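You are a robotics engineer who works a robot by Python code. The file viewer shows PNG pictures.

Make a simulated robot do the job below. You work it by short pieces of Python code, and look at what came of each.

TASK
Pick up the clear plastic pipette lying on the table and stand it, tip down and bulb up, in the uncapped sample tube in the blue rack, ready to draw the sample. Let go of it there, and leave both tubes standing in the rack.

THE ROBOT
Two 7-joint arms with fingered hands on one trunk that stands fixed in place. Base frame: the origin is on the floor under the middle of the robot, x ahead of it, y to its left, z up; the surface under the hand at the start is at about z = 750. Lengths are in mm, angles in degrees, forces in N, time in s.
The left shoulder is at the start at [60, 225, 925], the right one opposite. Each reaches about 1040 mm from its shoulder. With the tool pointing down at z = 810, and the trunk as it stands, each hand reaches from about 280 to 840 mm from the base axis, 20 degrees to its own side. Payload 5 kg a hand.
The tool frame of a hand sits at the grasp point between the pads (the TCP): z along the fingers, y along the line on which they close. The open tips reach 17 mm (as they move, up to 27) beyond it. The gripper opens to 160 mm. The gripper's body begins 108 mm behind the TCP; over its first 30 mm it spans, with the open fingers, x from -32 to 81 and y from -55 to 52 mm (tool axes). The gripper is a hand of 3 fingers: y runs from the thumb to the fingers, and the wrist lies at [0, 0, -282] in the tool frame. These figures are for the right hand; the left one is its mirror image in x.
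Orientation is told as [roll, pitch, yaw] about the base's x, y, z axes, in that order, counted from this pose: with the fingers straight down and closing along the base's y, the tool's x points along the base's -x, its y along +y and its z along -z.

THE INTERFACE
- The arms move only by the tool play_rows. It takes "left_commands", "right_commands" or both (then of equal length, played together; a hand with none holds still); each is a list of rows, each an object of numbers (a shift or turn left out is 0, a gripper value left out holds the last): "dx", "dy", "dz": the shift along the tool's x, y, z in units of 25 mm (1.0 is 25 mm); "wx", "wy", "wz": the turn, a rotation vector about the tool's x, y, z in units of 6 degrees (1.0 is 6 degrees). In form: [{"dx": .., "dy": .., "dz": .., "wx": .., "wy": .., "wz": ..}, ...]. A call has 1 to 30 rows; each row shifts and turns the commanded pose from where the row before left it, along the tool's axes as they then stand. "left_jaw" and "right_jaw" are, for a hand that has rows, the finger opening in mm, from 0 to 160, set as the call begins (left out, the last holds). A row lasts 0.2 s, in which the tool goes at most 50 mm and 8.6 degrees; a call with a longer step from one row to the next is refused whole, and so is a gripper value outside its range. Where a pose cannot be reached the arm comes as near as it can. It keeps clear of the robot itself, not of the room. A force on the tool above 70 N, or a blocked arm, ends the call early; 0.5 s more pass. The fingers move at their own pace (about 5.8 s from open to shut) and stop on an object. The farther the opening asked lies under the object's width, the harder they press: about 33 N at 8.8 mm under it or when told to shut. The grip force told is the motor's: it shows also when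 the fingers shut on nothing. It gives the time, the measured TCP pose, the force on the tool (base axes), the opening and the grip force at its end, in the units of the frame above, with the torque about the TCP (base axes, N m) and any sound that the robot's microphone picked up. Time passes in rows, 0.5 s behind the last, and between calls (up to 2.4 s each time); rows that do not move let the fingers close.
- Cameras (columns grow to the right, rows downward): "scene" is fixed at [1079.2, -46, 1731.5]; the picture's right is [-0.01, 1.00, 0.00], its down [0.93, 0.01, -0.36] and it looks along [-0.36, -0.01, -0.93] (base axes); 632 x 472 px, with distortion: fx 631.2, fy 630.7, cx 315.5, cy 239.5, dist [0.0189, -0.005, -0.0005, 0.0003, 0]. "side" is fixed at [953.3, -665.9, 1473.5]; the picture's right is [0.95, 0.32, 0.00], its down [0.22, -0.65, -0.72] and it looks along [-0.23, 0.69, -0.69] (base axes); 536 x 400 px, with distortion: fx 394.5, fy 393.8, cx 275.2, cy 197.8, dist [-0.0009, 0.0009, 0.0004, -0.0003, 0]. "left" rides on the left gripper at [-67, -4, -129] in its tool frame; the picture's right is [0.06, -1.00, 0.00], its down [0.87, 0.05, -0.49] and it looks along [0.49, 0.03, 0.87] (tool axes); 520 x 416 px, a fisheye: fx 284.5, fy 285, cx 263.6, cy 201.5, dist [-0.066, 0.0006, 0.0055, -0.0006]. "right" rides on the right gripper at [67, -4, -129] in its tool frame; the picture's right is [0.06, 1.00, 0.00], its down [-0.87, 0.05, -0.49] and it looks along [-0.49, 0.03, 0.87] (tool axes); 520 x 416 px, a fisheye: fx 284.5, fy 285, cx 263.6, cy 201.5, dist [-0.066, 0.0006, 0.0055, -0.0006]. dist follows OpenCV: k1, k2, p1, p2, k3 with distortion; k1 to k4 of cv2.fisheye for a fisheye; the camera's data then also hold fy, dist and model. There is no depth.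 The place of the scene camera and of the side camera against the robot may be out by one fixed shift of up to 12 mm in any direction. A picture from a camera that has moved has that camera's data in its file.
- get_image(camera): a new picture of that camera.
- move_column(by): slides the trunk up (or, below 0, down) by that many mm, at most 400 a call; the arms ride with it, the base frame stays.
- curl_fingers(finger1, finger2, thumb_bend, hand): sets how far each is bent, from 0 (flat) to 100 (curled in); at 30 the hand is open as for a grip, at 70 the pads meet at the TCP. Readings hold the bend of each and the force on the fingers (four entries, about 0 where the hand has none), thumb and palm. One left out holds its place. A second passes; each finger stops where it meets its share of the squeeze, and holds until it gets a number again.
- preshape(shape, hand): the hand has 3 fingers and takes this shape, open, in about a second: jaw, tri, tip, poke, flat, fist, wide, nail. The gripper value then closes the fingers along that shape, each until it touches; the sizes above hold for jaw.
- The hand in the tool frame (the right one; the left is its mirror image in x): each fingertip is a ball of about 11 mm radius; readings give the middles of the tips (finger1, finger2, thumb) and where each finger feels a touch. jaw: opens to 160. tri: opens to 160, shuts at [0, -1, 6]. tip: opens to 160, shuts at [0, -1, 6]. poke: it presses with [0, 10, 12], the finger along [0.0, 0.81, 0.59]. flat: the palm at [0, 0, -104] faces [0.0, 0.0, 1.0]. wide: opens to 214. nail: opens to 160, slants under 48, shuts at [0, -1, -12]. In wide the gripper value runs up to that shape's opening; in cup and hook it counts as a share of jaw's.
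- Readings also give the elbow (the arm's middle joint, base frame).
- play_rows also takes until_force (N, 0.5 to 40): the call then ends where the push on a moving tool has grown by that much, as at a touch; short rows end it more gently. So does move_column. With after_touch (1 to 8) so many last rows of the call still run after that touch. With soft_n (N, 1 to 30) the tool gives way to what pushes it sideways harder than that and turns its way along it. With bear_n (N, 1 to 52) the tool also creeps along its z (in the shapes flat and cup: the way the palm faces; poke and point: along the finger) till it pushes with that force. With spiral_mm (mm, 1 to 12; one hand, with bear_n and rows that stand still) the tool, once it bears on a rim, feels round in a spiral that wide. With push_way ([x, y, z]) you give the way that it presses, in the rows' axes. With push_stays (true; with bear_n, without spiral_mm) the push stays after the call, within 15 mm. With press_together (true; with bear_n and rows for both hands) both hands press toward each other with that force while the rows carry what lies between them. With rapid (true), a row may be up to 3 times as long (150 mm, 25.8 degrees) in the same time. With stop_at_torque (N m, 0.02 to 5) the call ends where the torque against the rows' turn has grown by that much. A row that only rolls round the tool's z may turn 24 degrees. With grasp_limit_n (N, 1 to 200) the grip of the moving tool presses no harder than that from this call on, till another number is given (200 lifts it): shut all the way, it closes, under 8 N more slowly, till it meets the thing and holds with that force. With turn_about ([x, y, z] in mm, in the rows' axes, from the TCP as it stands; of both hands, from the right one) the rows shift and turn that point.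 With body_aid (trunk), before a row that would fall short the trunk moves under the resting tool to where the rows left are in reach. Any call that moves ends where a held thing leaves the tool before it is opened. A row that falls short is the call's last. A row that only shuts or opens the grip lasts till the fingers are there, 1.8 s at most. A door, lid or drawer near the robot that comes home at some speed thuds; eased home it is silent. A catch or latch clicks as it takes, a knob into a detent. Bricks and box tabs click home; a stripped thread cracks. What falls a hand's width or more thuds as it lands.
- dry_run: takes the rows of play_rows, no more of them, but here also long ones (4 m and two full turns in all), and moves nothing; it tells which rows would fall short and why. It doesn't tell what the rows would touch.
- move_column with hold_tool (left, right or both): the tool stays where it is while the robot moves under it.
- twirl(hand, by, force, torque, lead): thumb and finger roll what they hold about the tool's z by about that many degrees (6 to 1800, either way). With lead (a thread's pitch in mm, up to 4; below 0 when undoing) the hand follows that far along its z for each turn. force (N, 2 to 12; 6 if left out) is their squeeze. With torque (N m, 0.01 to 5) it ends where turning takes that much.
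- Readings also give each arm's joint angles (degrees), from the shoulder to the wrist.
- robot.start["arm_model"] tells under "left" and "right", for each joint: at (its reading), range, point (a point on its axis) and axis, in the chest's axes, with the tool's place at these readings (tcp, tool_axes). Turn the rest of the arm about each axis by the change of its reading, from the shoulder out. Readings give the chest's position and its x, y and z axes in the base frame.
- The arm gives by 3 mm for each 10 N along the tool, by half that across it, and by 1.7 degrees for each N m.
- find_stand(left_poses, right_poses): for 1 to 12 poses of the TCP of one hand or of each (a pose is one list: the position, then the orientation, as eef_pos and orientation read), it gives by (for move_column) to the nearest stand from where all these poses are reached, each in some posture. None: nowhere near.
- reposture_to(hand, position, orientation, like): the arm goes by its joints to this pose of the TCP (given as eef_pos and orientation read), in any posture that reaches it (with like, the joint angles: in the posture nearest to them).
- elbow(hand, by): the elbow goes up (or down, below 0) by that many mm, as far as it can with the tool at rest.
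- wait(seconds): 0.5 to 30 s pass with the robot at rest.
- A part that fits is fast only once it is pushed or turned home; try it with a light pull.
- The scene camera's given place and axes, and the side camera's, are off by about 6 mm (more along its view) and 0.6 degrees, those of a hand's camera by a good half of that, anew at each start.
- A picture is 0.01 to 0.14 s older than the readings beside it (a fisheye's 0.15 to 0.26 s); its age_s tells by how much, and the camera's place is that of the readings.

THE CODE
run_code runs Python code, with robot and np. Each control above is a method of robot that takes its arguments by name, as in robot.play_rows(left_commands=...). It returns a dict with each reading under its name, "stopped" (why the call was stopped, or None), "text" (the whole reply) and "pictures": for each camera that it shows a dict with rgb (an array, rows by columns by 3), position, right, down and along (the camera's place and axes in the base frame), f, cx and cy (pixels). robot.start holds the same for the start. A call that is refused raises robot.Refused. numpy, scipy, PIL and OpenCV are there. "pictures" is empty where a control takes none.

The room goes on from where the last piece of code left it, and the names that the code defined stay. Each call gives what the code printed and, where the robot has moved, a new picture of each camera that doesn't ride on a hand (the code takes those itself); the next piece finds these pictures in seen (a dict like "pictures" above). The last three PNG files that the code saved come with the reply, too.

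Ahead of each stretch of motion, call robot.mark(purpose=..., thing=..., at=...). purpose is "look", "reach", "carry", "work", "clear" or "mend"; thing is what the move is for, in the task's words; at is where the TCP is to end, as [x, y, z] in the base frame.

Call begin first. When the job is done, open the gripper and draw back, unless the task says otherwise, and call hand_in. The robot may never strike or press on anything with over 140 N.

Request:
begin()

```text
The code runs in /workdir/runs/start0.
time_s: 0.0
left_eef_pos: [678.9, 232.8, 1067.7]
left_orientation: [0.0, 0.1, 0.0]
left_force: [-1.0, -0.2, -0.1]
left_torque: [-0.02, -0.01, -0.01]
left_width: 160.0
left_gripper_force: 0.2
left_shape: jaw
left_bend: [30.0, 30.0, 30.0]
left_finger forces: [0.0, 0.0, 0.0, 0.1, 0.0, 0.0]
left_fingertips: [[-14.6, 90.7, 6.4], [14.3, 91.4, 5.5], [0.1, -92.4, 4.9]]
left_joint angles: [-18.9, 45.2, -23.9, 28.4, -58.3, 141.1, 35.5]
left_elbow: [358.9, 232.4, 1200.4]
right_eef_pos: [649.3, -331.2, 1098.2]
right_orientation: [-0.1, -0.1, 0.0]
right_force: [-0.6, -0.7, -0.2]
right_torque: [0.02, 0.03, -0.03]
right_width: 159.7
right_gripper_force: 0.0
right_shape: jaw
right_bend: [30.0, 30.0, 30.0]
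right_finger forces: [0.0, 0.0, 0.0, 0.0, 0.0, 0.2]
right_fingertips: [[14.4, 90.3, 6.8], [-15.1, 90.0, 6.9], [-0.2, -91.4, 5.1]]
right_joint angles: [-10.6, 40.0, -18.9, 26.5, -70.1, 149.5, -158.9]
right_elbow: [346.0, -283.5, 1206.6]
trunk travel left (down, up): [-313.0, 277.0]
chest position: [-0.9, -0.4, 924.8]
chest axes: [[1.0, -0.0002, -0.0001], [0.0002, 1.0, 0.0], [0.0001, 0.0, 1.0]]
at 0 s; pictures: scene, side
```

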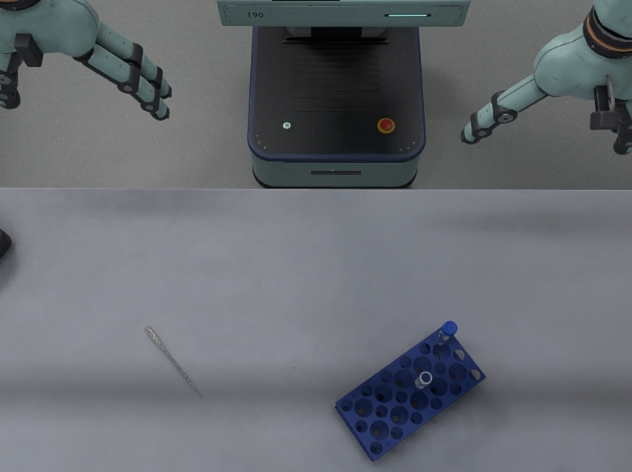

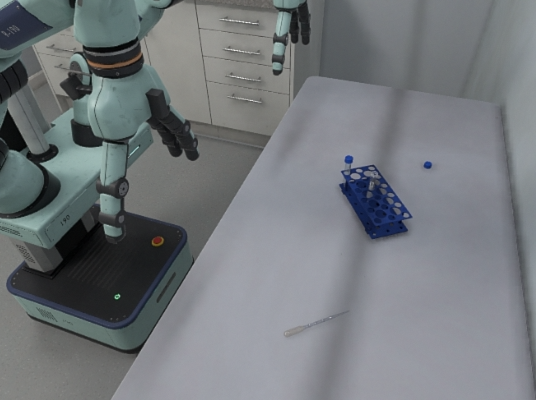

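```python
import cv2, json
from PIL import Image
print(robot.start.keys())
print({k:(v if k!='rgb' else v.shape) for k,v in robot.start['pictures']['scene'].items()})
print(robot.start['arm_model'])
P={}
for c in ['scene','side','left','right']:
    r=robot.get_image(camera=c)
    P[c]=r['pictures'][c]
    print({k:(v if k!='rgb' else v.shape) for k,v in P[c].items()})
def crop(p,x0,y0,x1,y1,s,name):
    im=p['rgb'] if isinstance(p,dict) else p
    c=cv2.resize(np.ascontiguousarray(im[y0:y1,x0:x1]),None,fx=s,fy=s,interpolation=cv2.INTER_CUBIC)
    Image.fromarray(c).save(name)
    return c
crop(P['scene'],120,305,230,415,8,'a.png')
crop(P['scene'],325,305,500,470,6,'b.png')
Image.fromarray(np.hstack([P['left']['rgb'],P['right']['rgb']])).save('c.png')
```

```text
dict_keys(['stopped', 'text', 'time_s', 'left_eef_pos', 'left_orientation', 'left_force', 'left_torque', 'left_width', 'left_gripper_force', 'left_shape', 'left_bend', 'left_finger forces', 'left_fingertips', 'left_joint angles', 'left_elbow', 'right_eef_pos', 'right_orientation', 'right_force', 'right_torque', 'right_width', 'right_gripper_force', 'right_shape', 'right_bend', 'right_finger forces', 'right_fingertips', 'right_joint angles', 'right_elbow', 'trunk travel left (down, up)', 'chest position', 'chest axes', 'pictures', 'arm_model'])
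{'position': array([1079.2,  -46. , 1731.5]), 'right': array([-0.0146,  0.9999,  0.    ]), 'down': array([ 0.9335,  0.0136, -0.3584]), 'along': array([-0.3584, -0.0052, -0.9336]), 'f': 631.2, 'cx': 315.5, 'cy': 239.5, 'fy': 630.7, 'dist': array([ 0.0189, -0.005 , -0.0005,  0.0003,  0.    ]), 'model': 'radial', 'age_s': 0.058, 'rgb': (472, 632, 3)}
{'left': {'at': [-18.9, 45.18, -23.89, 28.4, -58.32, 141.1, 35.53], 'range': [[-129.0, 129.0], [-84.0, 118.0], [-147.0, 147.0], [2.0, 147.0], [-164.0, 164.0], [-164.0, 164.0], [-172.0, 172.0]], 'point': [[59.9, 166.3, -160.3], [59.9, 224.8, 0.1], [140.7, 228.0, 89.4], [358.2, 232.9, 271.7], [451.9, 234.8, 346.0], [678.4, 233.6, 426.2], [678.4, 233.6, 356.2]], 'axis': [[-0.0001, 0.3429, 0.9394], [0.324, 0.8887, -0.3244], [-0.671, -0.0258, -0.741], [0.0262, 0.9979, -0.0585], [-0.9427, 0.0052, -0.3337], [-0.7048, 0.5035, 0.4998], [-0.0003, 0.0002, 1.0]], 'slides': [False, False, False, False, False, False, False], 'tcp': [678.5, 233.5, 144.5], 'tool_axes': [[-1.0, 0.0003, -0.0003], [0.0003, 1.0, -0.0002], [0.0003, -0.0002, -1.0]]}, 'right': {'at': [-10.58, 40.01, -18.92, 26.52, -70.06, 149.48, -158.92], 'range': [[-129.0, 129.0], [-84.0, 118.0], [-147.0, 147.0], [2.0, 147.0], [-164.0, 164.0], [-164.0, 164.0], [-172.0, 172.0]], 'point': [[59.9, -166.2, -160.3], [59.9, -224.8, 0.1], [136.0, -243.1, 91.7], [343.7, -284.4, 280.7], [430.7, -301.9, 360.8], [649.4, -330.9, 456.1], [649.4, -330.8, 386.1]], 'axis': [[0.0001, 0.3429, -0.9394], [-0.1837, 0.9234, 0.337], [0.6319, -0.1518, 0.7601], [0.0705, 0.9878, 0.1387], [0.91, -0.1206, 0.3966], [0.8085, 0.3114, -0.4994], [0.0009, 0.0002, -1.0]], 'slides': [False, False, False, False, False, False, False], 'tcp': [649.6, -330.8, 174.4], 'tool_axes': [[-1.0, 0.0002, -0.0009], [0.0002, 1.0, 0.0002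], [0.0009, 0.0002, -1.0]]}}
{'position': array([1079.2,  -46. , 1731.5]), 'right': array([-0.0146,  0.9999,  0.    ]), 'down': array([ 0.9335,  0.0136, -0.3584]), 'along': array([-0.3584, -0.0052, -0.9336]), 'f': 631.2, 'cx': 315.5, 'cy': 239.5, 'fy': 630.7, 'dist': array([ 0.0189, -0.005 , -0.0005,  0.0003,  0.    ]), 'model': 'radial', 'age_s': 0.058, 'rgb': (472, 632, 3)}
{'position': array([ 953.3, -665.9, 1473.5]), 'right': array([0.946 , 0.3243, 0.    ]), 'down': array([ 0.2234, -0.6517, -0.7248]), 'along': array([-0.235 ,  0.6857, -0.6889]), 'f': 394.5, 'cx': 275.2, 'cy': 197.8, 'fy': 393.8, 'dist': array([-0.0009,  0.0009,  0.0004, -0.0003,  0.    ]), 'model': 'radial', 'age_s': 0.075, 'rgb': (400, 536, 3)}
{'position': array([ 746.6,  228.4, 1197.6]), 'right': array([-6.460e-02, -9.979e-01, -3.000e-04]), 'down': array([-0.8697,  0.056 ,  0.4903]), 'along': array([-0.4894,  0.032 , -0.8716]), 'f': 284.5, 'cx': 263.6, 'cy': 201.5, 'fy': 285.0, 'dist': array([-0.066 ,  0.0006,  0.0055, -0.0006]), 'model': 'fisheye', 'age_s': 0.161, 'rgb': (416, 520, 3)}
{'position': array([ 581.6, -335.9, 1229.2]), 'right': array([-0.0611,  0.9981,  0.0017]), 'down': array([0.8688, 0.0523, 0.4924]), 'along': array([ 0.4915,  0.0315, -0.8704]), 'f': 284.5, 'cx': 263.6, 'cy': 201.5, 'fy': 285.0, 'dist': array([-0.066 ,  0.0006,  0.0055, -0.0006]), 'model': 'fisheye', 'age_s': 0.2, 'rgb': (416, 520, 3)}
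at 0 s; pictures: a.png, b.png, c.png
```

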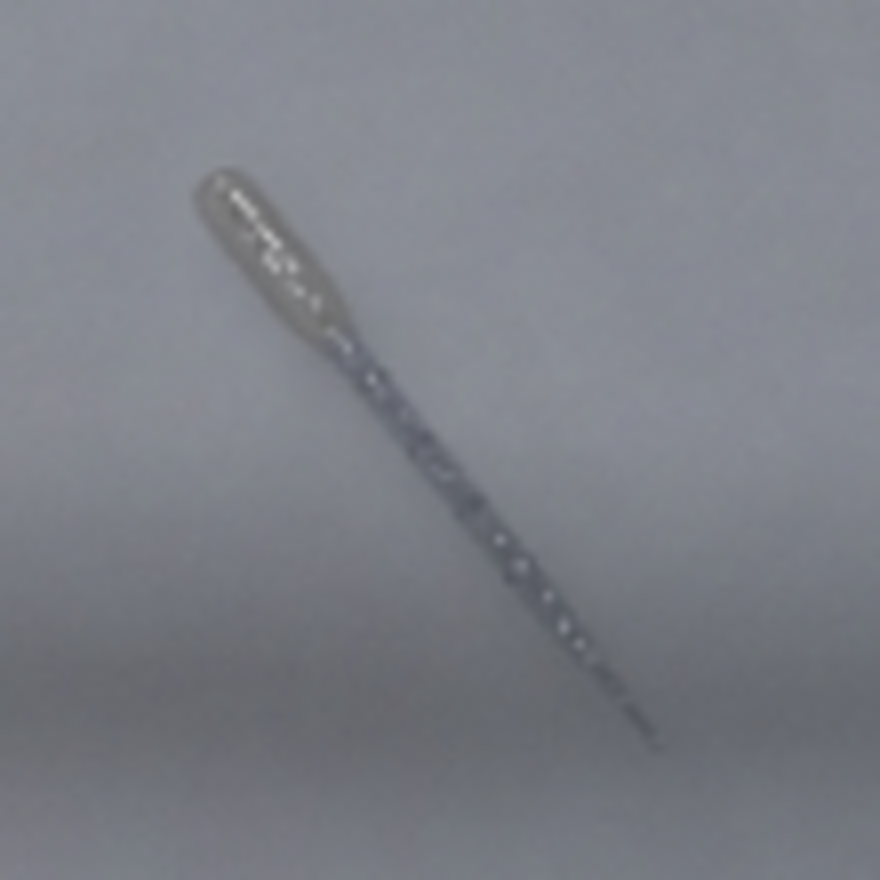

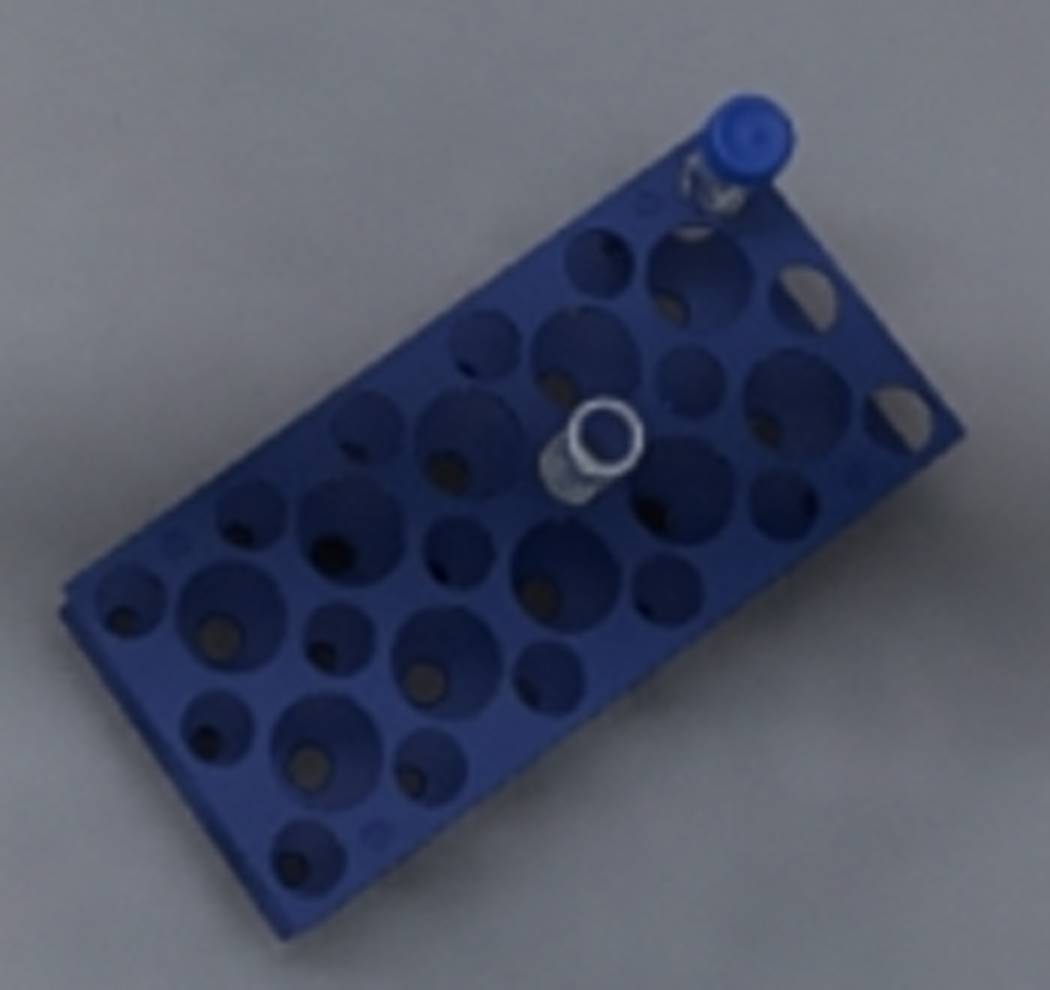

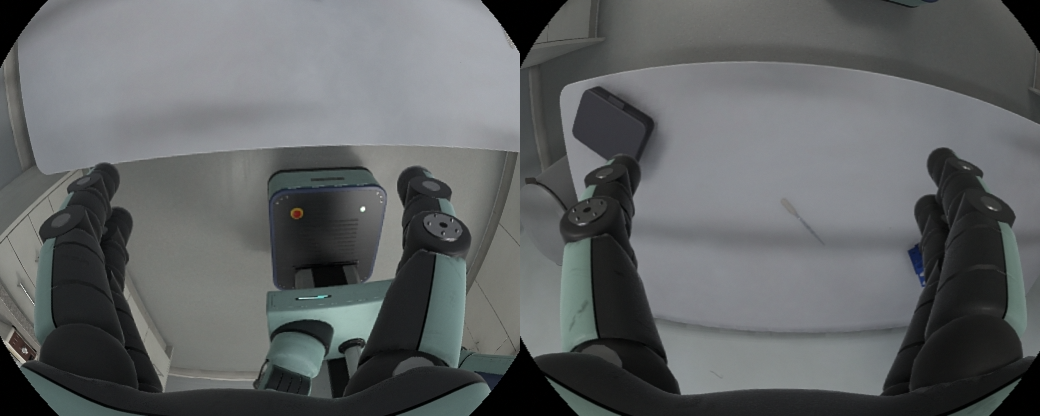

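```python
crop(P['side'],270,290,360,350,10,'a.png')
crop(P['side'],325,145,445,250,9,'b.png')
crop(P['right'],245,185,325,260,10,'c.png')
```

```text
at 0 s; pictures: a.png, b.png, c.png
```

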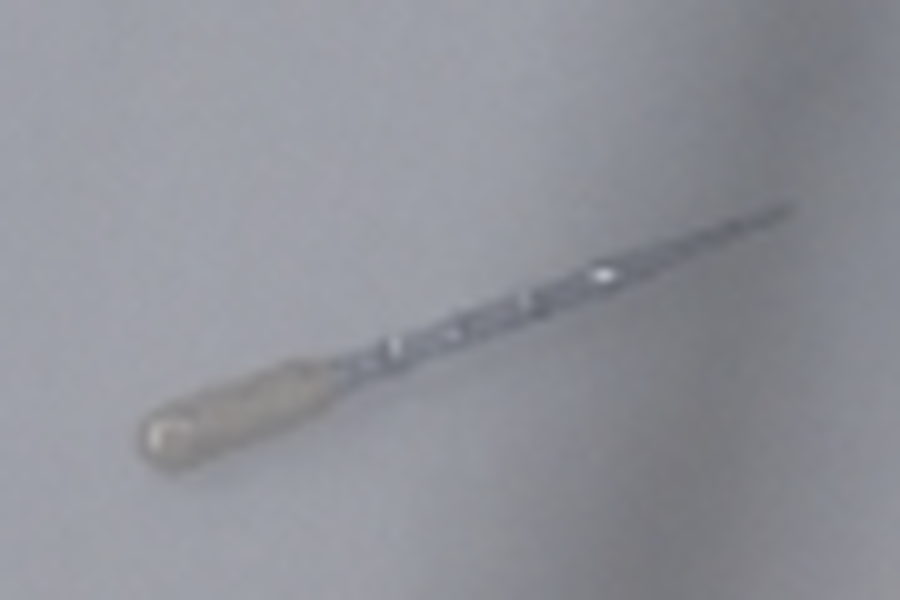

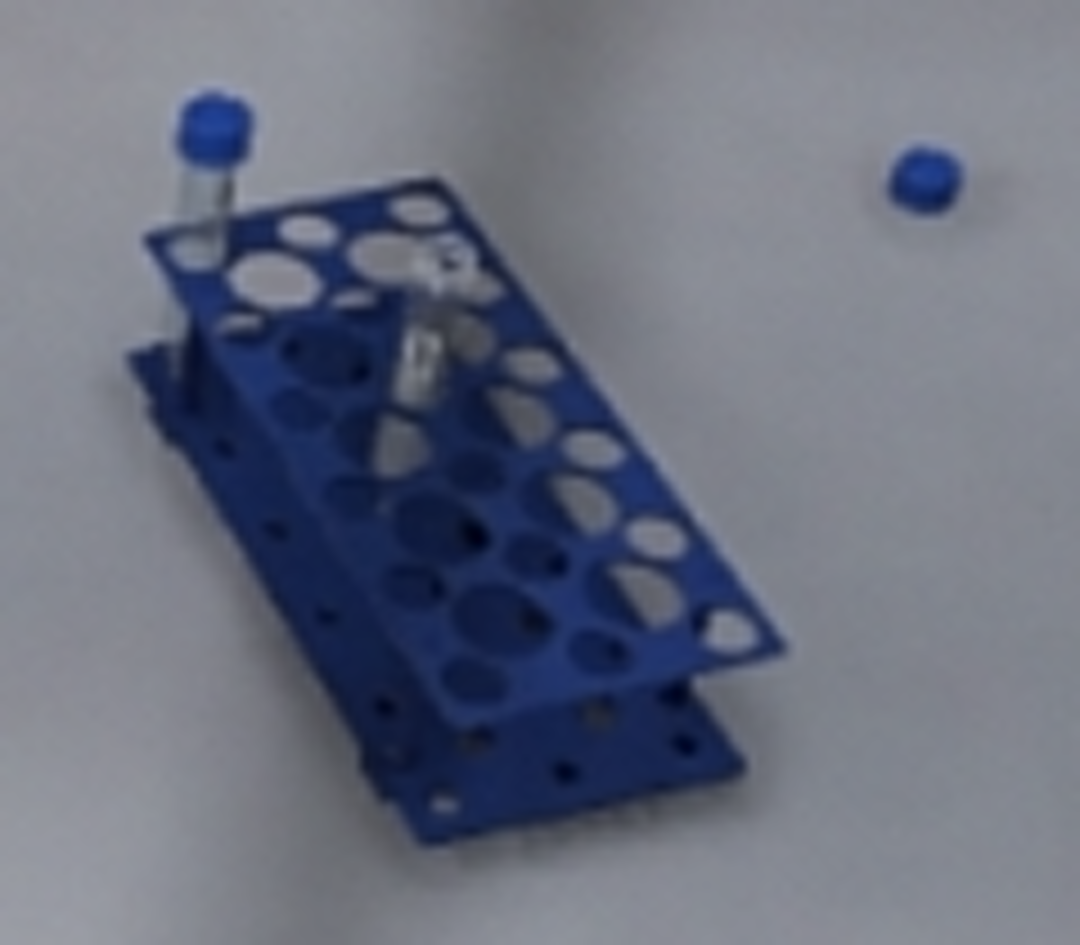

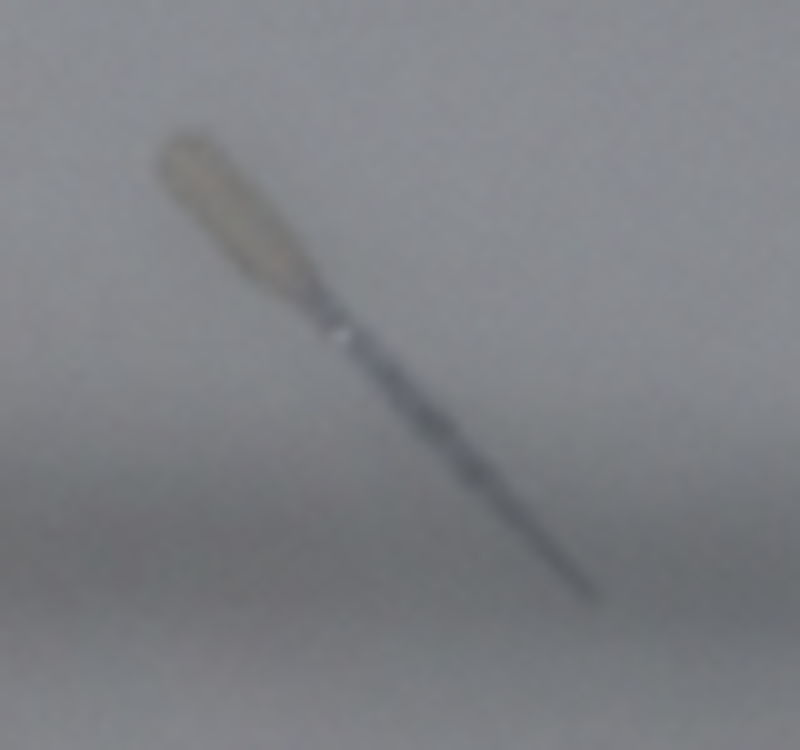

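```python
from scipy.spatial.transform import Rotation as Rot
np.set_printoptions(precision=2,suppress=True)
def Kof(p): return np.array([[p['f'],0,p['cx']],[0,p['fy'],p['cy']],[0,0,1.]])
def Rof(p): return np.array([p['right'],p['down'],p['along']]).T
def ray(p,uv):
    pts=np.array(uv,float).reshape(1,1,2)
    if p['model']=='fisheye': n=cv2.fisheye.undistortPoints(pts,Kof(p),np.array(p['dist'],float))
    else: n=cv2.undistortPoints(pts,Kof(p),np.array(p['dist'],float))
    d=Rof(p)@np.array([*n.ravel(),1.]); return np.array(p['position'],float),d/np.linalg.norm(d)
def proj(p,X):
    X=np.atleast_2d(np.array(X,float)); c=(X-p['position'])@Rof(p)
    if p['model']=='fisheye': u,_=cv2.fisheye.projectPoints(c.reshape(-1,1,3),np.zeros(3),np.zeros(3),Kof(p),np.array(p['dist'],float))
    else: u,_=cv2.projectPoints(c.reshape(-1,1,3),np.zeros(3),np.zeros(3),Kof(p),np.array(p['dist'],float))
    return u.reshape(-1,2)
def tri(rs):
    A=np.zeros((3,3));b=np.zeros(3)
    for o,d in rs:
        M=np.eye(3)-np.outer(d,d);A+=M;b+=M@o
    X=np.linalg.solve(A,b)
    return X,[round(np.linalg.norm(np.cross(X-o,d)),1) for o,d in rs]
def onz(r,z):
    o,d=r; return o+d*(z-o[2])/d[2]
def cp(x0,y0,s,u,v): return (x0+(u+.5)/s-.5,y0+(v+.5)/s-.5)
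F={
'bulb_end':dict(scene=cp(120,305,8,208,172),side=cp(270,290,10,138,447),right=cp(245,185,10,168,135)),
'neck':dict(scene=cp(120,305,8,337,340),side=cp(270,290,10,337,376),right=cp(245,185,10,312,298)),
'tip':dict(scene=cp(120,305,8,660,748),side=cp(270,290,10,797,207),right=cp(245,185,10,599,603)),
'mouth':dict(scene=cp(325,305,6,606,436),side=cp(325,145,9,443,262)),
'cap':dict(scene=cp(325,305,6,753,133),side=cp(325,145,9,217,117)),
'c1':dict(scene=cp(325,305,6,65,588),side=cp(325,145,9,455,727)),
'c2':dict(scene=cp(325,305,6,290,937),side=cp(325,145,9,789,652)),
'c3':dict(scene=cp(325,305,6,966,433),side=cp(325,145,9,437,177)),
}
for k,v in F.items():
    rs=[ray(P[c],uv) for c,uv in v.items()]
    print(k,tri(rs), [onz(r,755) for r in rs] if 'right' in v else '')
```

```text
bulb_end (array([ 848.67, -316.88,  753.21]), [np.float64(5.0), np.float64(7.7), np.float64(8.1)]) [array([ 854.15, -316.47,  755.  ]), array([ 847.78, -309.18,  755.  ]), array([ 842.12, -323.47,  755.  ])]
neck (array([ 882.02, -288.03,  753.19]), [np.float64(4.5), np.float64(6.1), np.float64(5.8)]) [array([ 886.96, -287.75,  755.  ]), array([ 880.16, -282.38,  755.  ]), array([ 876.89, -293.1 ,  755.  ])]
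tip (array([ 959.37, -219.17,  748.94]), [np.float64(3.4), np.float64(5.7), np.float64(5.3)]) [array([ 963.41, -218.92,  755.  ]), array([ 958.42, -216.33,  755.  ]), array([ 950.18, -225.12,  755.  ])]
mouth (array([942.63, 102.29, 859.56]), [np.float64(1.0), np.float64(1.0)]) 
cap (array([873.28, 138.99, 864.37]), [np.float64(0.8), np.float64(0.8)]) 
c1 (array([972.52, -19.09, 810.93]), [np.float64(1.1), np.float64(1.1)]) 
c2 (array([1049.65,   32.45,  813.56]), [np.float64(1.1), np.float64(1.1)]) 
c3 (array([933.98, 195.4 , 816.09]), [np.float64(0.8), np.float64(0.8)])
at 0 s; pictures: none, as the robot has not moved
```

```python
a=crop(P['scene'],80,20,190,130,6,'a.png'); b=crop(P['scene'],450,50,560,160,6,'a.png')
Image.fromarray(np.hstack([a,b])).save('a.png')
crop(P['side'],50,50,220,260,5,'b.png')
im=P['right']['rgb'].astype(float); im=(255*(im/255)**0.6).astype(np.uint8)
crop(im,0,120,520,416,2.5,'c.png')
R0=np.diag([-1.,1,-1])
def R_of(o): return Rot.from_euler('xyz',o,degrees=True).as_matrix()@R0
def o_of(R): return Rot.from_matrix(R@R0.T).as_euler('xyz',degrees=True)
def leanR(yaw,lean,az):
    ax=np.array([np.sin(np.radians(az)),-np.cos(np.radians(az)),0])
    return Rot.from_rotvec(ax*np.radians(lean)).as_matrix()@R_of([0,0,yaw])
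for yaw in [41.5,-138.5]:
  for lean in [0,5,8,10,12,14,17]:
    R=leanR(yaw,lean,-5)
    r=robot.find_stand(right_poses=[[865,-303,760,*o_of(R).tolist()]])
    print(yaw,lean,R[:,2],r['text'] if isinstance(r,dict) else r)
```

```text
41.5 0 [ 0.  0. -1.] by: None
41.5 5 [ 0.09 -0.01 -1.  ] by: None
41.5 8 [ 0.14 -0.01 -0.99] by: None
41.5 10 [ 0.17 -0.02 -0.98] by: None
41.5 12 [ 0.21 -0.02 -0.98] by: None
41.5 14 [ 0.24 -0.02 -0.97] by: None
41.5 17 [ 0.29 -0.03 -0.96] by: None
-138.5 0 [ 0.  0. -1.] by: None
-138.5 5 [ 0.09 -0.01 -1.  ] by: None
-138.5 8 [ 0.14 -0.01 -0.99] by: None
-138.5 10 [ 0.17 -0.02 -0.98] by: None
-138.5 12 [ 0.21 -0.02 -0.98] by: None
-138.5 14 [ 0.24 -0.02 -0.97] by: None
-138.5 17 [ 0.29 -0.03 -0.96] by: None
at 0 s; pictures: scene, side, a.png, b.png, c.png
```

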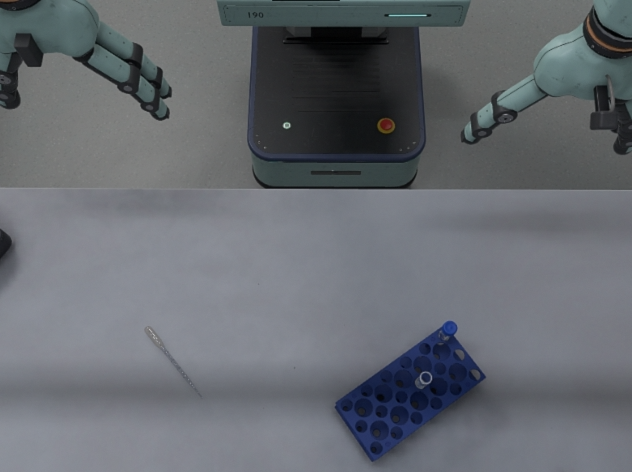

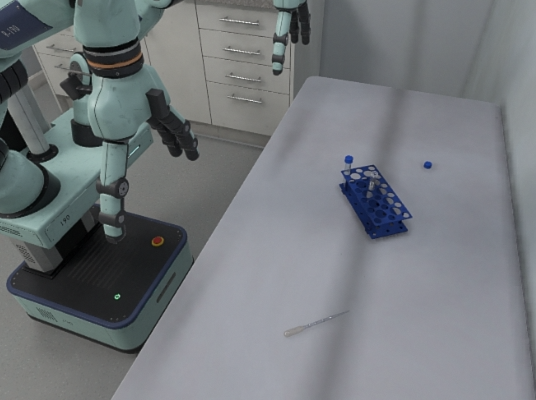

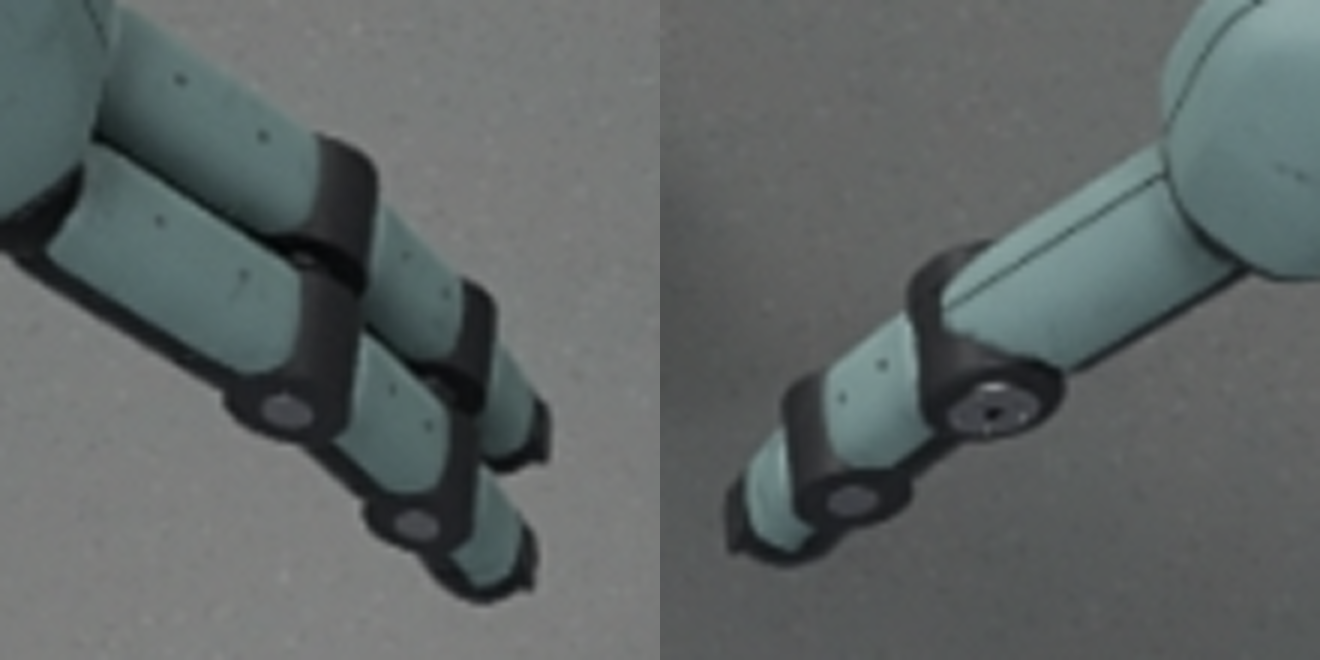

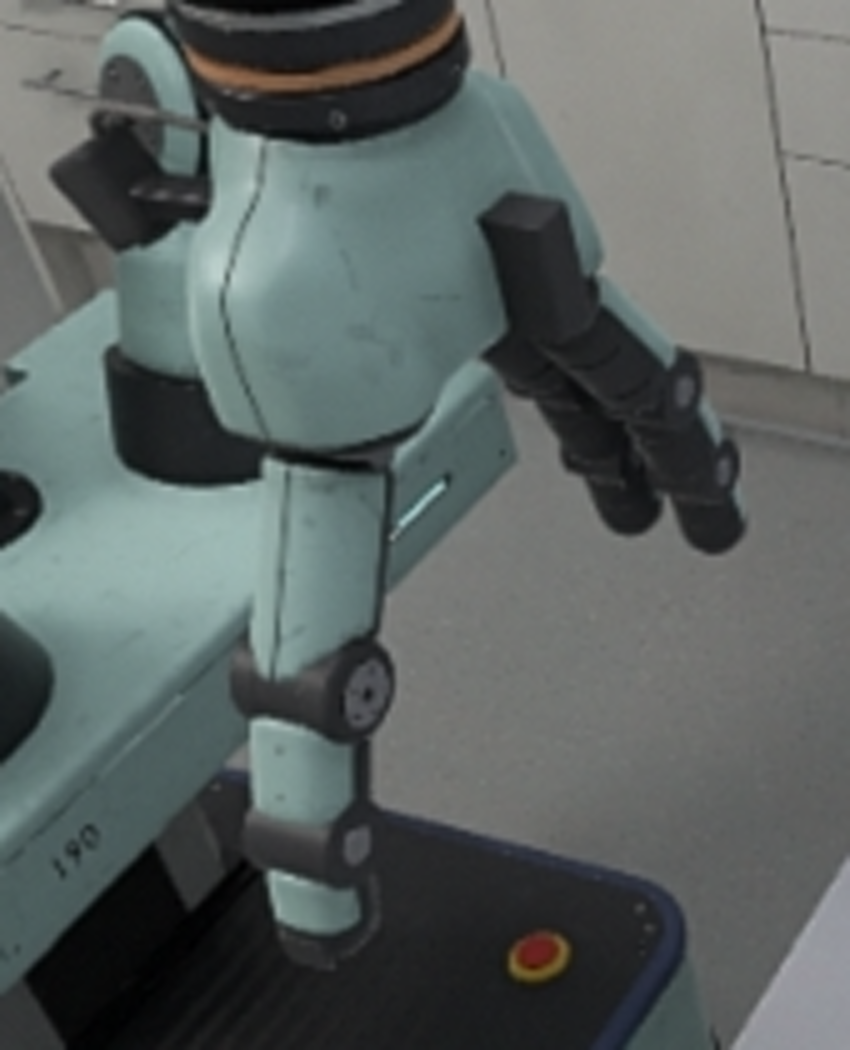

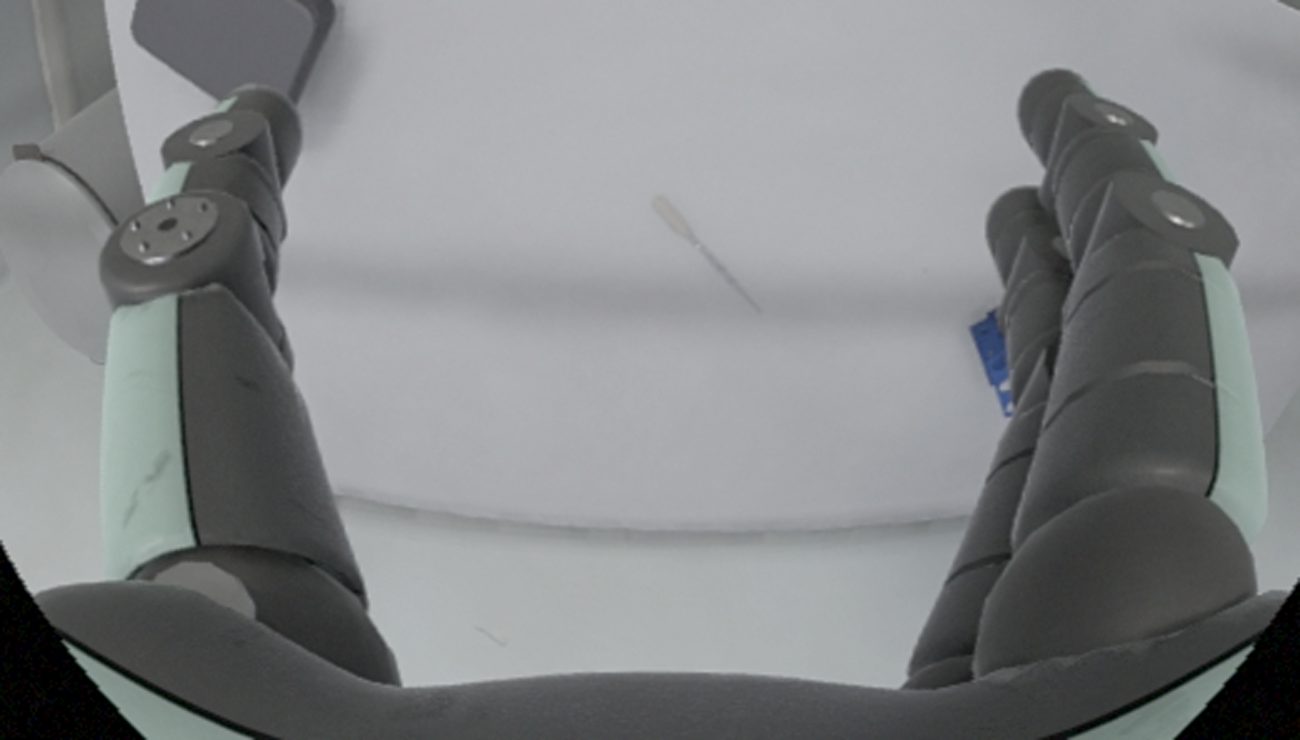

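```python
from scipy.optimize import least_squares
AM=robot.start['arm_model']
def fk(q,hand='right',chest=(-0.9,-0.4,924.8),full=False):
    m=AM[hand];R=np.eye(3);t=np.zeros(3);pts=[]
    for i in range(7):
        a=np.array(m['axis'][i]);a=a/np.linalg.norm(a);p=np.array(m['point'][i])
        pts.append(R@p+t+chest)
        Ri=Rot.from_rotvec(a*np.radians(q[i]-m['at'][i])).as_matrix()
        t=t+R@(p-Ri@p);R=R@Ri
    pos=R@np.array(m['tcp'])+t+chest; Rt=R@np.array(m['tool_axes']).T
    return (pos,Rt,np.array(pts)) if full else (pos,Rt)
q0=np.array(AM['right']['at'])
for j4 in [2,5,10,12,15,20,26.5,35]:
    q=q0.copy();q[3]=j4;_,_,pts=fk(q,full=True);print(j4,np.linalg.norm(pts[5]-pts[1]))
def rows_between(p0,Ra,poses):
    rows=[];p=np.array(p0,float);R=Ra
    for p1,R1 in poses:
        d=R.T@(np.array(p1)-p)/25; w=Rot.from_matrix(R.T@R1).as_rotvec(degrees=True)/6
        rows.append(dict(dx=float(d[0]),dy=float(d[1]),dz=float(d[2]),wx=float(w[0]),wy=float(w[1]),wz=float(w[2])))
        p=np.array(p1,float);R=R1
    return rows
def interp(p0,Ra,p1,Rb,n,ease=False):
    w=Rot.from_matrix(Ra.T@Rb).as_rotvec();out=[]
    for i in range(1,n+1):
        s=i/n
        if ease: s=0.5-0.5*np.cos(np.pi*s)
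        out.append((np.array(p0)*(1-s)+np.array(p1)*s,Ra@Rot.from_rotvec(w*s).as_matrix()))
    return out
pS=np.array(robot.start['right_eef_pos']);RS=R_of(robot.start['right_orientation'])
for lean in [0,10,13,16,20,25]:
    R=leanR(41.5,lean,-5)
    r=robot.dry_run(right_commands=rows_between(pS,RS,interp(pS,RS,[865,-303,760],R,6)))
    print(lean,r['text']);print(robot.find_stand(right_poses=[[865,-303,760,*o_of(R).tolist()]])['text'])
```

```text
2 756.2578182395933
5 757.6906462414807
10 758.9290544185845
12 759.0215729506165
15 758.728586809686
20 757.0896296117571
26.5 752.8139773174147
35 743.5872177064688
0 right hand would fall short: row 4, 5, 6 (row 4: the arm is stretched; short by 63.0 mm and 6.0 degrees; no clear posture reaches the last pose from here; it does with the tool turned by [-2.0, -30.0, 0.0] degrees about the base axes; with body_aid the robot looks for a place from which the rows are in reach)
right fingertips at the last pose, as now bent (base frame): [[794.0, -245.0, 754.0], [817.0, -225.0, 754.0], [926.0, -371.0, 755.0]]
by: None
10 right hand would fall short: row 6 (row 6: the arm is stretched; short by 31.0 mm and 3.0 degrees; the last pose is in reach with the trunk moved by 100.0 mm; with body_aid the robot looks for a place from which the rows are in reach)
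right fingertips at the last pose, as now bent (base frame): [[797.0, -245.0, 741.0], [819.0, -225.0, 744.0], [926.0, -371.0, 767.0]]
by: None
13 every row is in reach
right fingertips at the last pose, as now bent (base frame): [[798.0, -245.0, 737.0], [820.0, -225.0, 741.0], [926.0, -371.0, 770.0]]
by: None
16 every row is in reach
right fingertips at the last pose, as now bent (base frame): [[799.0, -245.0, 733.0], [821.0, -225.0, 739.0], [925.0, -371.0, 774.0]]
by: None
20 every row is in reach
right fingertips at the last pose, as now bent (base frame): [[801.0, -245.0, 728.0], [823.0, -225.0, 735.0], [924.0, -371.0, 778.0]]
by: 100.0
25 every row is in reach
right fingertips at the last pose, as now bent (base frame): [[804.0, -245.0, 722.0], [825.0, -225.0, 731.0], [922.0, -371.0, 784.0]]
by: 0.0
at 0 s; pictures: scene, side
```

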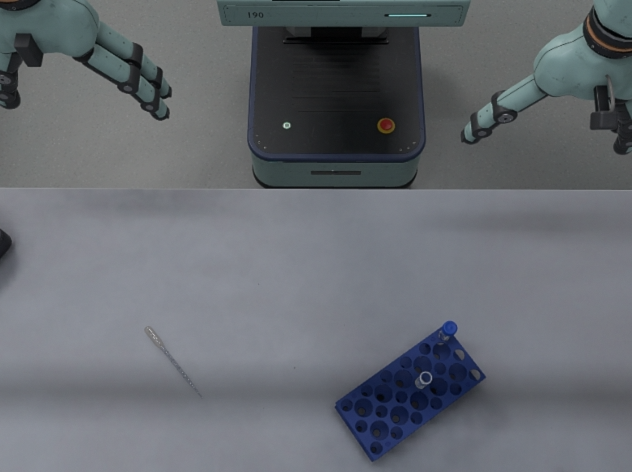

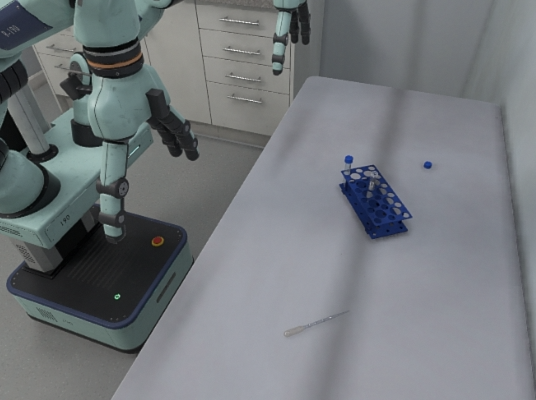

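```python
S=robot.start
def tips_world(r,h='right'):
    R=R_of(r[h+'_orientation']);p=np.array(r[h+'_eef_pos'])
    return np.array(r[h+'_fingertips'])@R.T+p
def overlay(p,box,s,balls=[],pts=[],gamma=1.0,lines=[]):
    x0,y0,x1,y1=box
    im=p['rgb'].astype(float); im=(255*(im/255)**gamma).astype(np.uint8)
    c=cv2.resize(np.ascontiguousarray(im[y0:y1,x0:x1]),None,fx=s,fy=s,interpolation=cv2.INTER_CUBIC)
    f=lambda U:((U-[x0,y0]+.5)*s-.5)
    for X,r in balls:
        d=X-p['position'];d/=np.linalg.norm(d);a=np.cross(d,[0.3,0.5,0.8]);a/=np.linalg.norm(a);b=np.cross(d,a)
        th=np.linspace(0,2*np.pi,40);U=f(proj(p,X+r*(np.outer(np.cos(th),a)+np.outer(np.sin(th),b))))
        cv2.polylines(c,[np.round(U).astype(np.int32)],True,(255,0,0),1)
    for X in pts:
        U=f(proj(p,X))[0];cv2.drawMarker(c,tuple(int(round(v)) for v in U),(255,255,0),cv2.MARKER_CROSS,12,1)
    for L in lines:
        U=f(proj(p,L));cv2.polylines(c,[np.round(U).astype(np.int32)],False,(0,255,0),1)
    return c
bl=[(X,r) for h in ['right','left'] for X,r in zip(tips_world(S,h),[10.5,10.5,11.7])]
a=overlay(P['scene'],(125,65,185,135),8,bl,gamma=.7);b=overlay(P['scene'],(450,90,510,160),8,bl,gamma=.7);c=overlay(P['scene'],(0,55,40,125),8,bl,gamma=.7)
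Image.fromarray(np.hstack([c,a,b])).save('a.png')
Image.fromarray(overlay(P['side'],(85,120,215,255),7,bl,gamma=.7)).save('b.png')
a=overlay(P['right'],(40,135,140,235),5,bl[:3],gamma=.6);b=overlay(P['right'],(385,135,485,235),5,bl[:3],gamma=.6)
c=overlay(P['left'],(45,145,145,245),5,bl[3:],gamma=.6);d=overlay(P['left'],(380,145,480,245),5,bl[3:],gamma=.6)
Image.fromarray(np.vstack([np.hstack([a,b]),np.hstack([c,d])])).save('c.png')
def in_tool(p,r,uv,x,h='right'):
    o,d=ray(p,uv);R=R_of(r[h+'_orientation']);o=R.T@(o-r[h+'_eef_pos']);d=R.T@d
    return o+d*(x-o[0])/d[0]
for nm,uv,x in [('f dip',(1110,115),27),('f pip',(1178,210),28.5),('t dip',(210,132),13),('t pip',(168,225),16)]:
    print(nm,in_tool(P['right'],S,cp(0,120,2.5,*uv),x))
```

```text
f dip [27.   98.28 -8.15]
f pip [ 28.5   81.25 -54.86]
t dip [ 13.   -98.3  -12.67]
t pip [ 16.   -79.47 -54.37]
at 0 s; pictures: a.png, b.png, c.png
```

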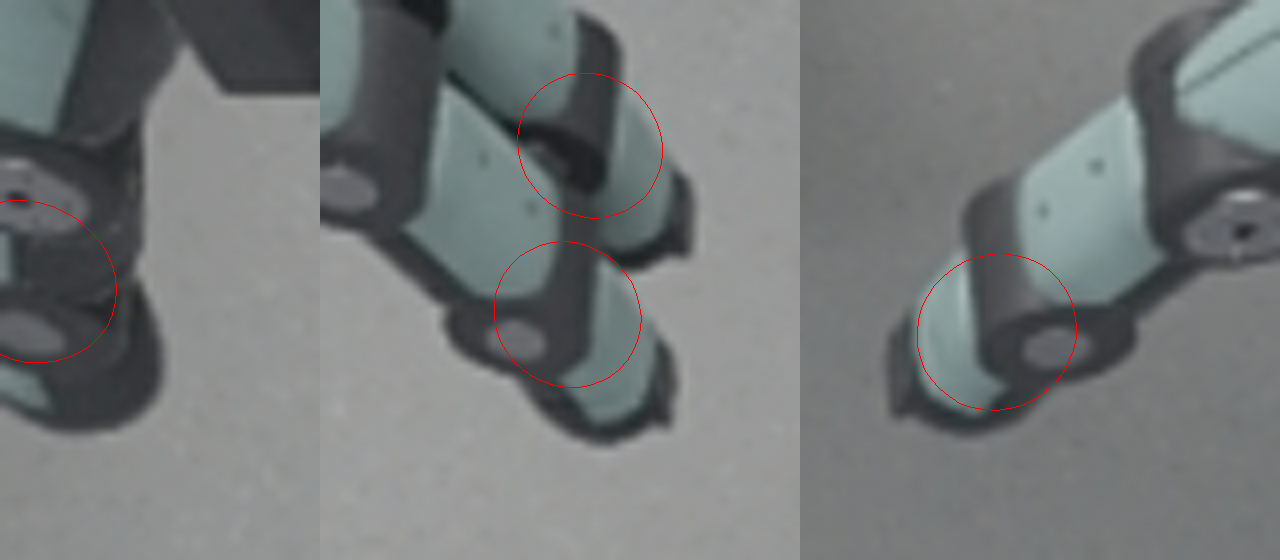

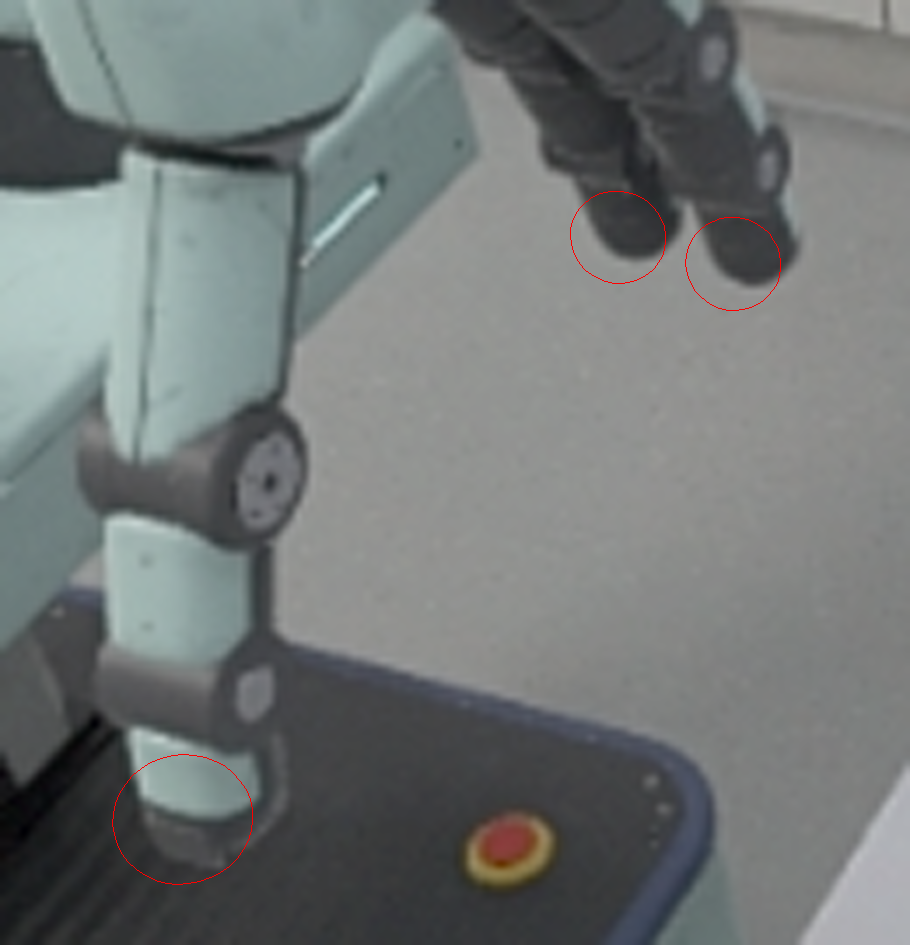

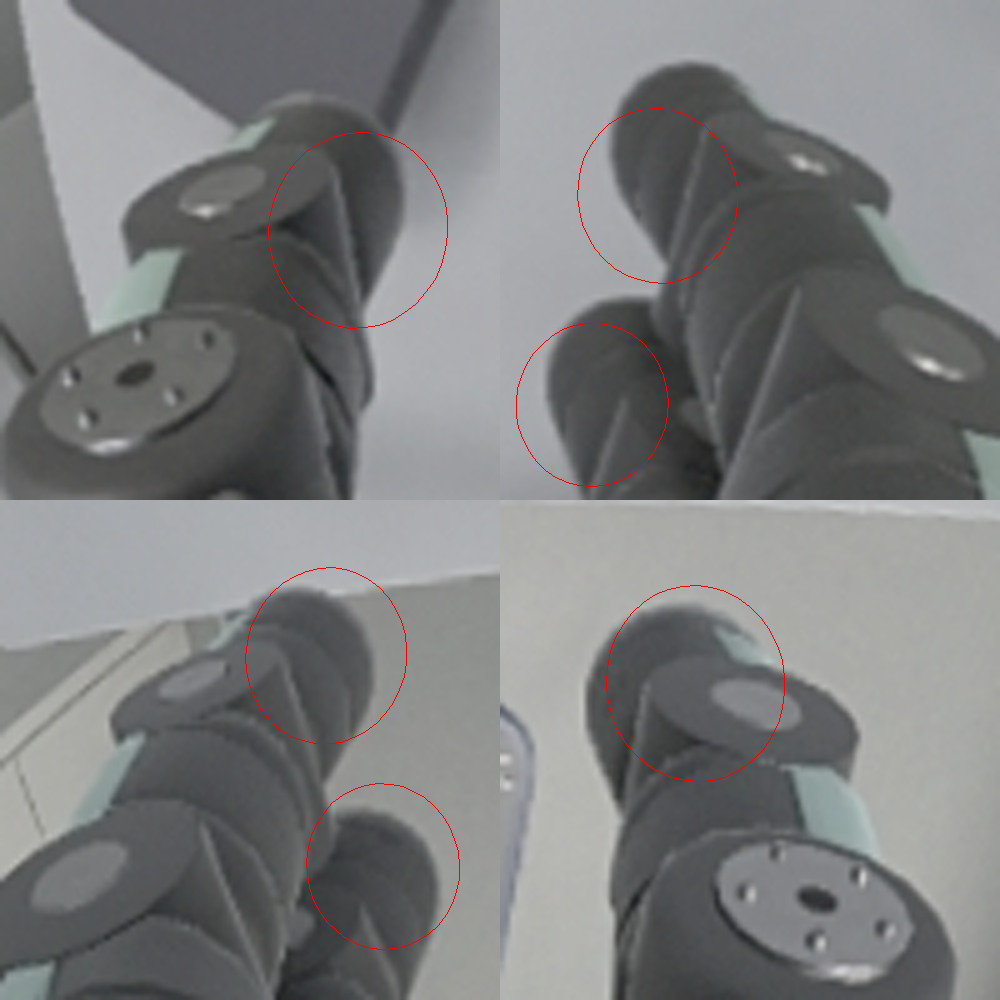

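```python
def blob(p,box,fn):
    x0,y0,x1,y1=box;im=p['rgb'][y0:y1,x0:x1].astype(float);w=np.clip(fn(im),0,None)
    yy,xx=np.mgrid[y0:y1,x0:x1];return ((w*xx).sum()/w.sum(),(w*yy).sum()/w.sum())
red=lambda im: im[...,0]-1.8*im[...,1]-10
br=lambda im: im[...,1]-120
F['estop']=dict(scene=blob(P['scene'],(372,112,400,138),red),side=blob(P['side'],(147,232,168,252),red),left=blob(P['left'],(286,203,307,224),red))
F['led']=dict(scene=blob(P['scene'],(280,119,294,132),br),side=blob(P['side'],(111,291,124,303),br),left=blob(P['left'],(356,203,369,215),br))
print(F['estop'],F['led'])
Image.fromarray(overlay(P['side'],(262,0,322,85),9,bl,gamma=.7)).save('a.png')
Image.fromarray(overlay(P['right'],(375,235,420,295),12,gamma=.7)).save('b.png')
Image.fromarray(overlay(P['side'],(358,162,390,200),22,gamma=.8)).save('c.png')
```

```text
{'scene': (np.float64(384.9076361293095), np.float64(123.59005477392333)), 'side': (np.float64(156.88757906843014), np.float64(239.99396204715356)), 'left': (np.float64(296.9000597252638), np.float64(213.64304200676887))} {'scene': (np.float64(286.0249653259362), np.float64(125.0610263522885)), 'side': (np.float64(116.9620253164557), np.float64(296.253164556962)), 'left': (np.float64(362.36530078465563), np.float64(208.6512641673932))}
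at 0 s; pictures: a.png, b.png, c.png
```

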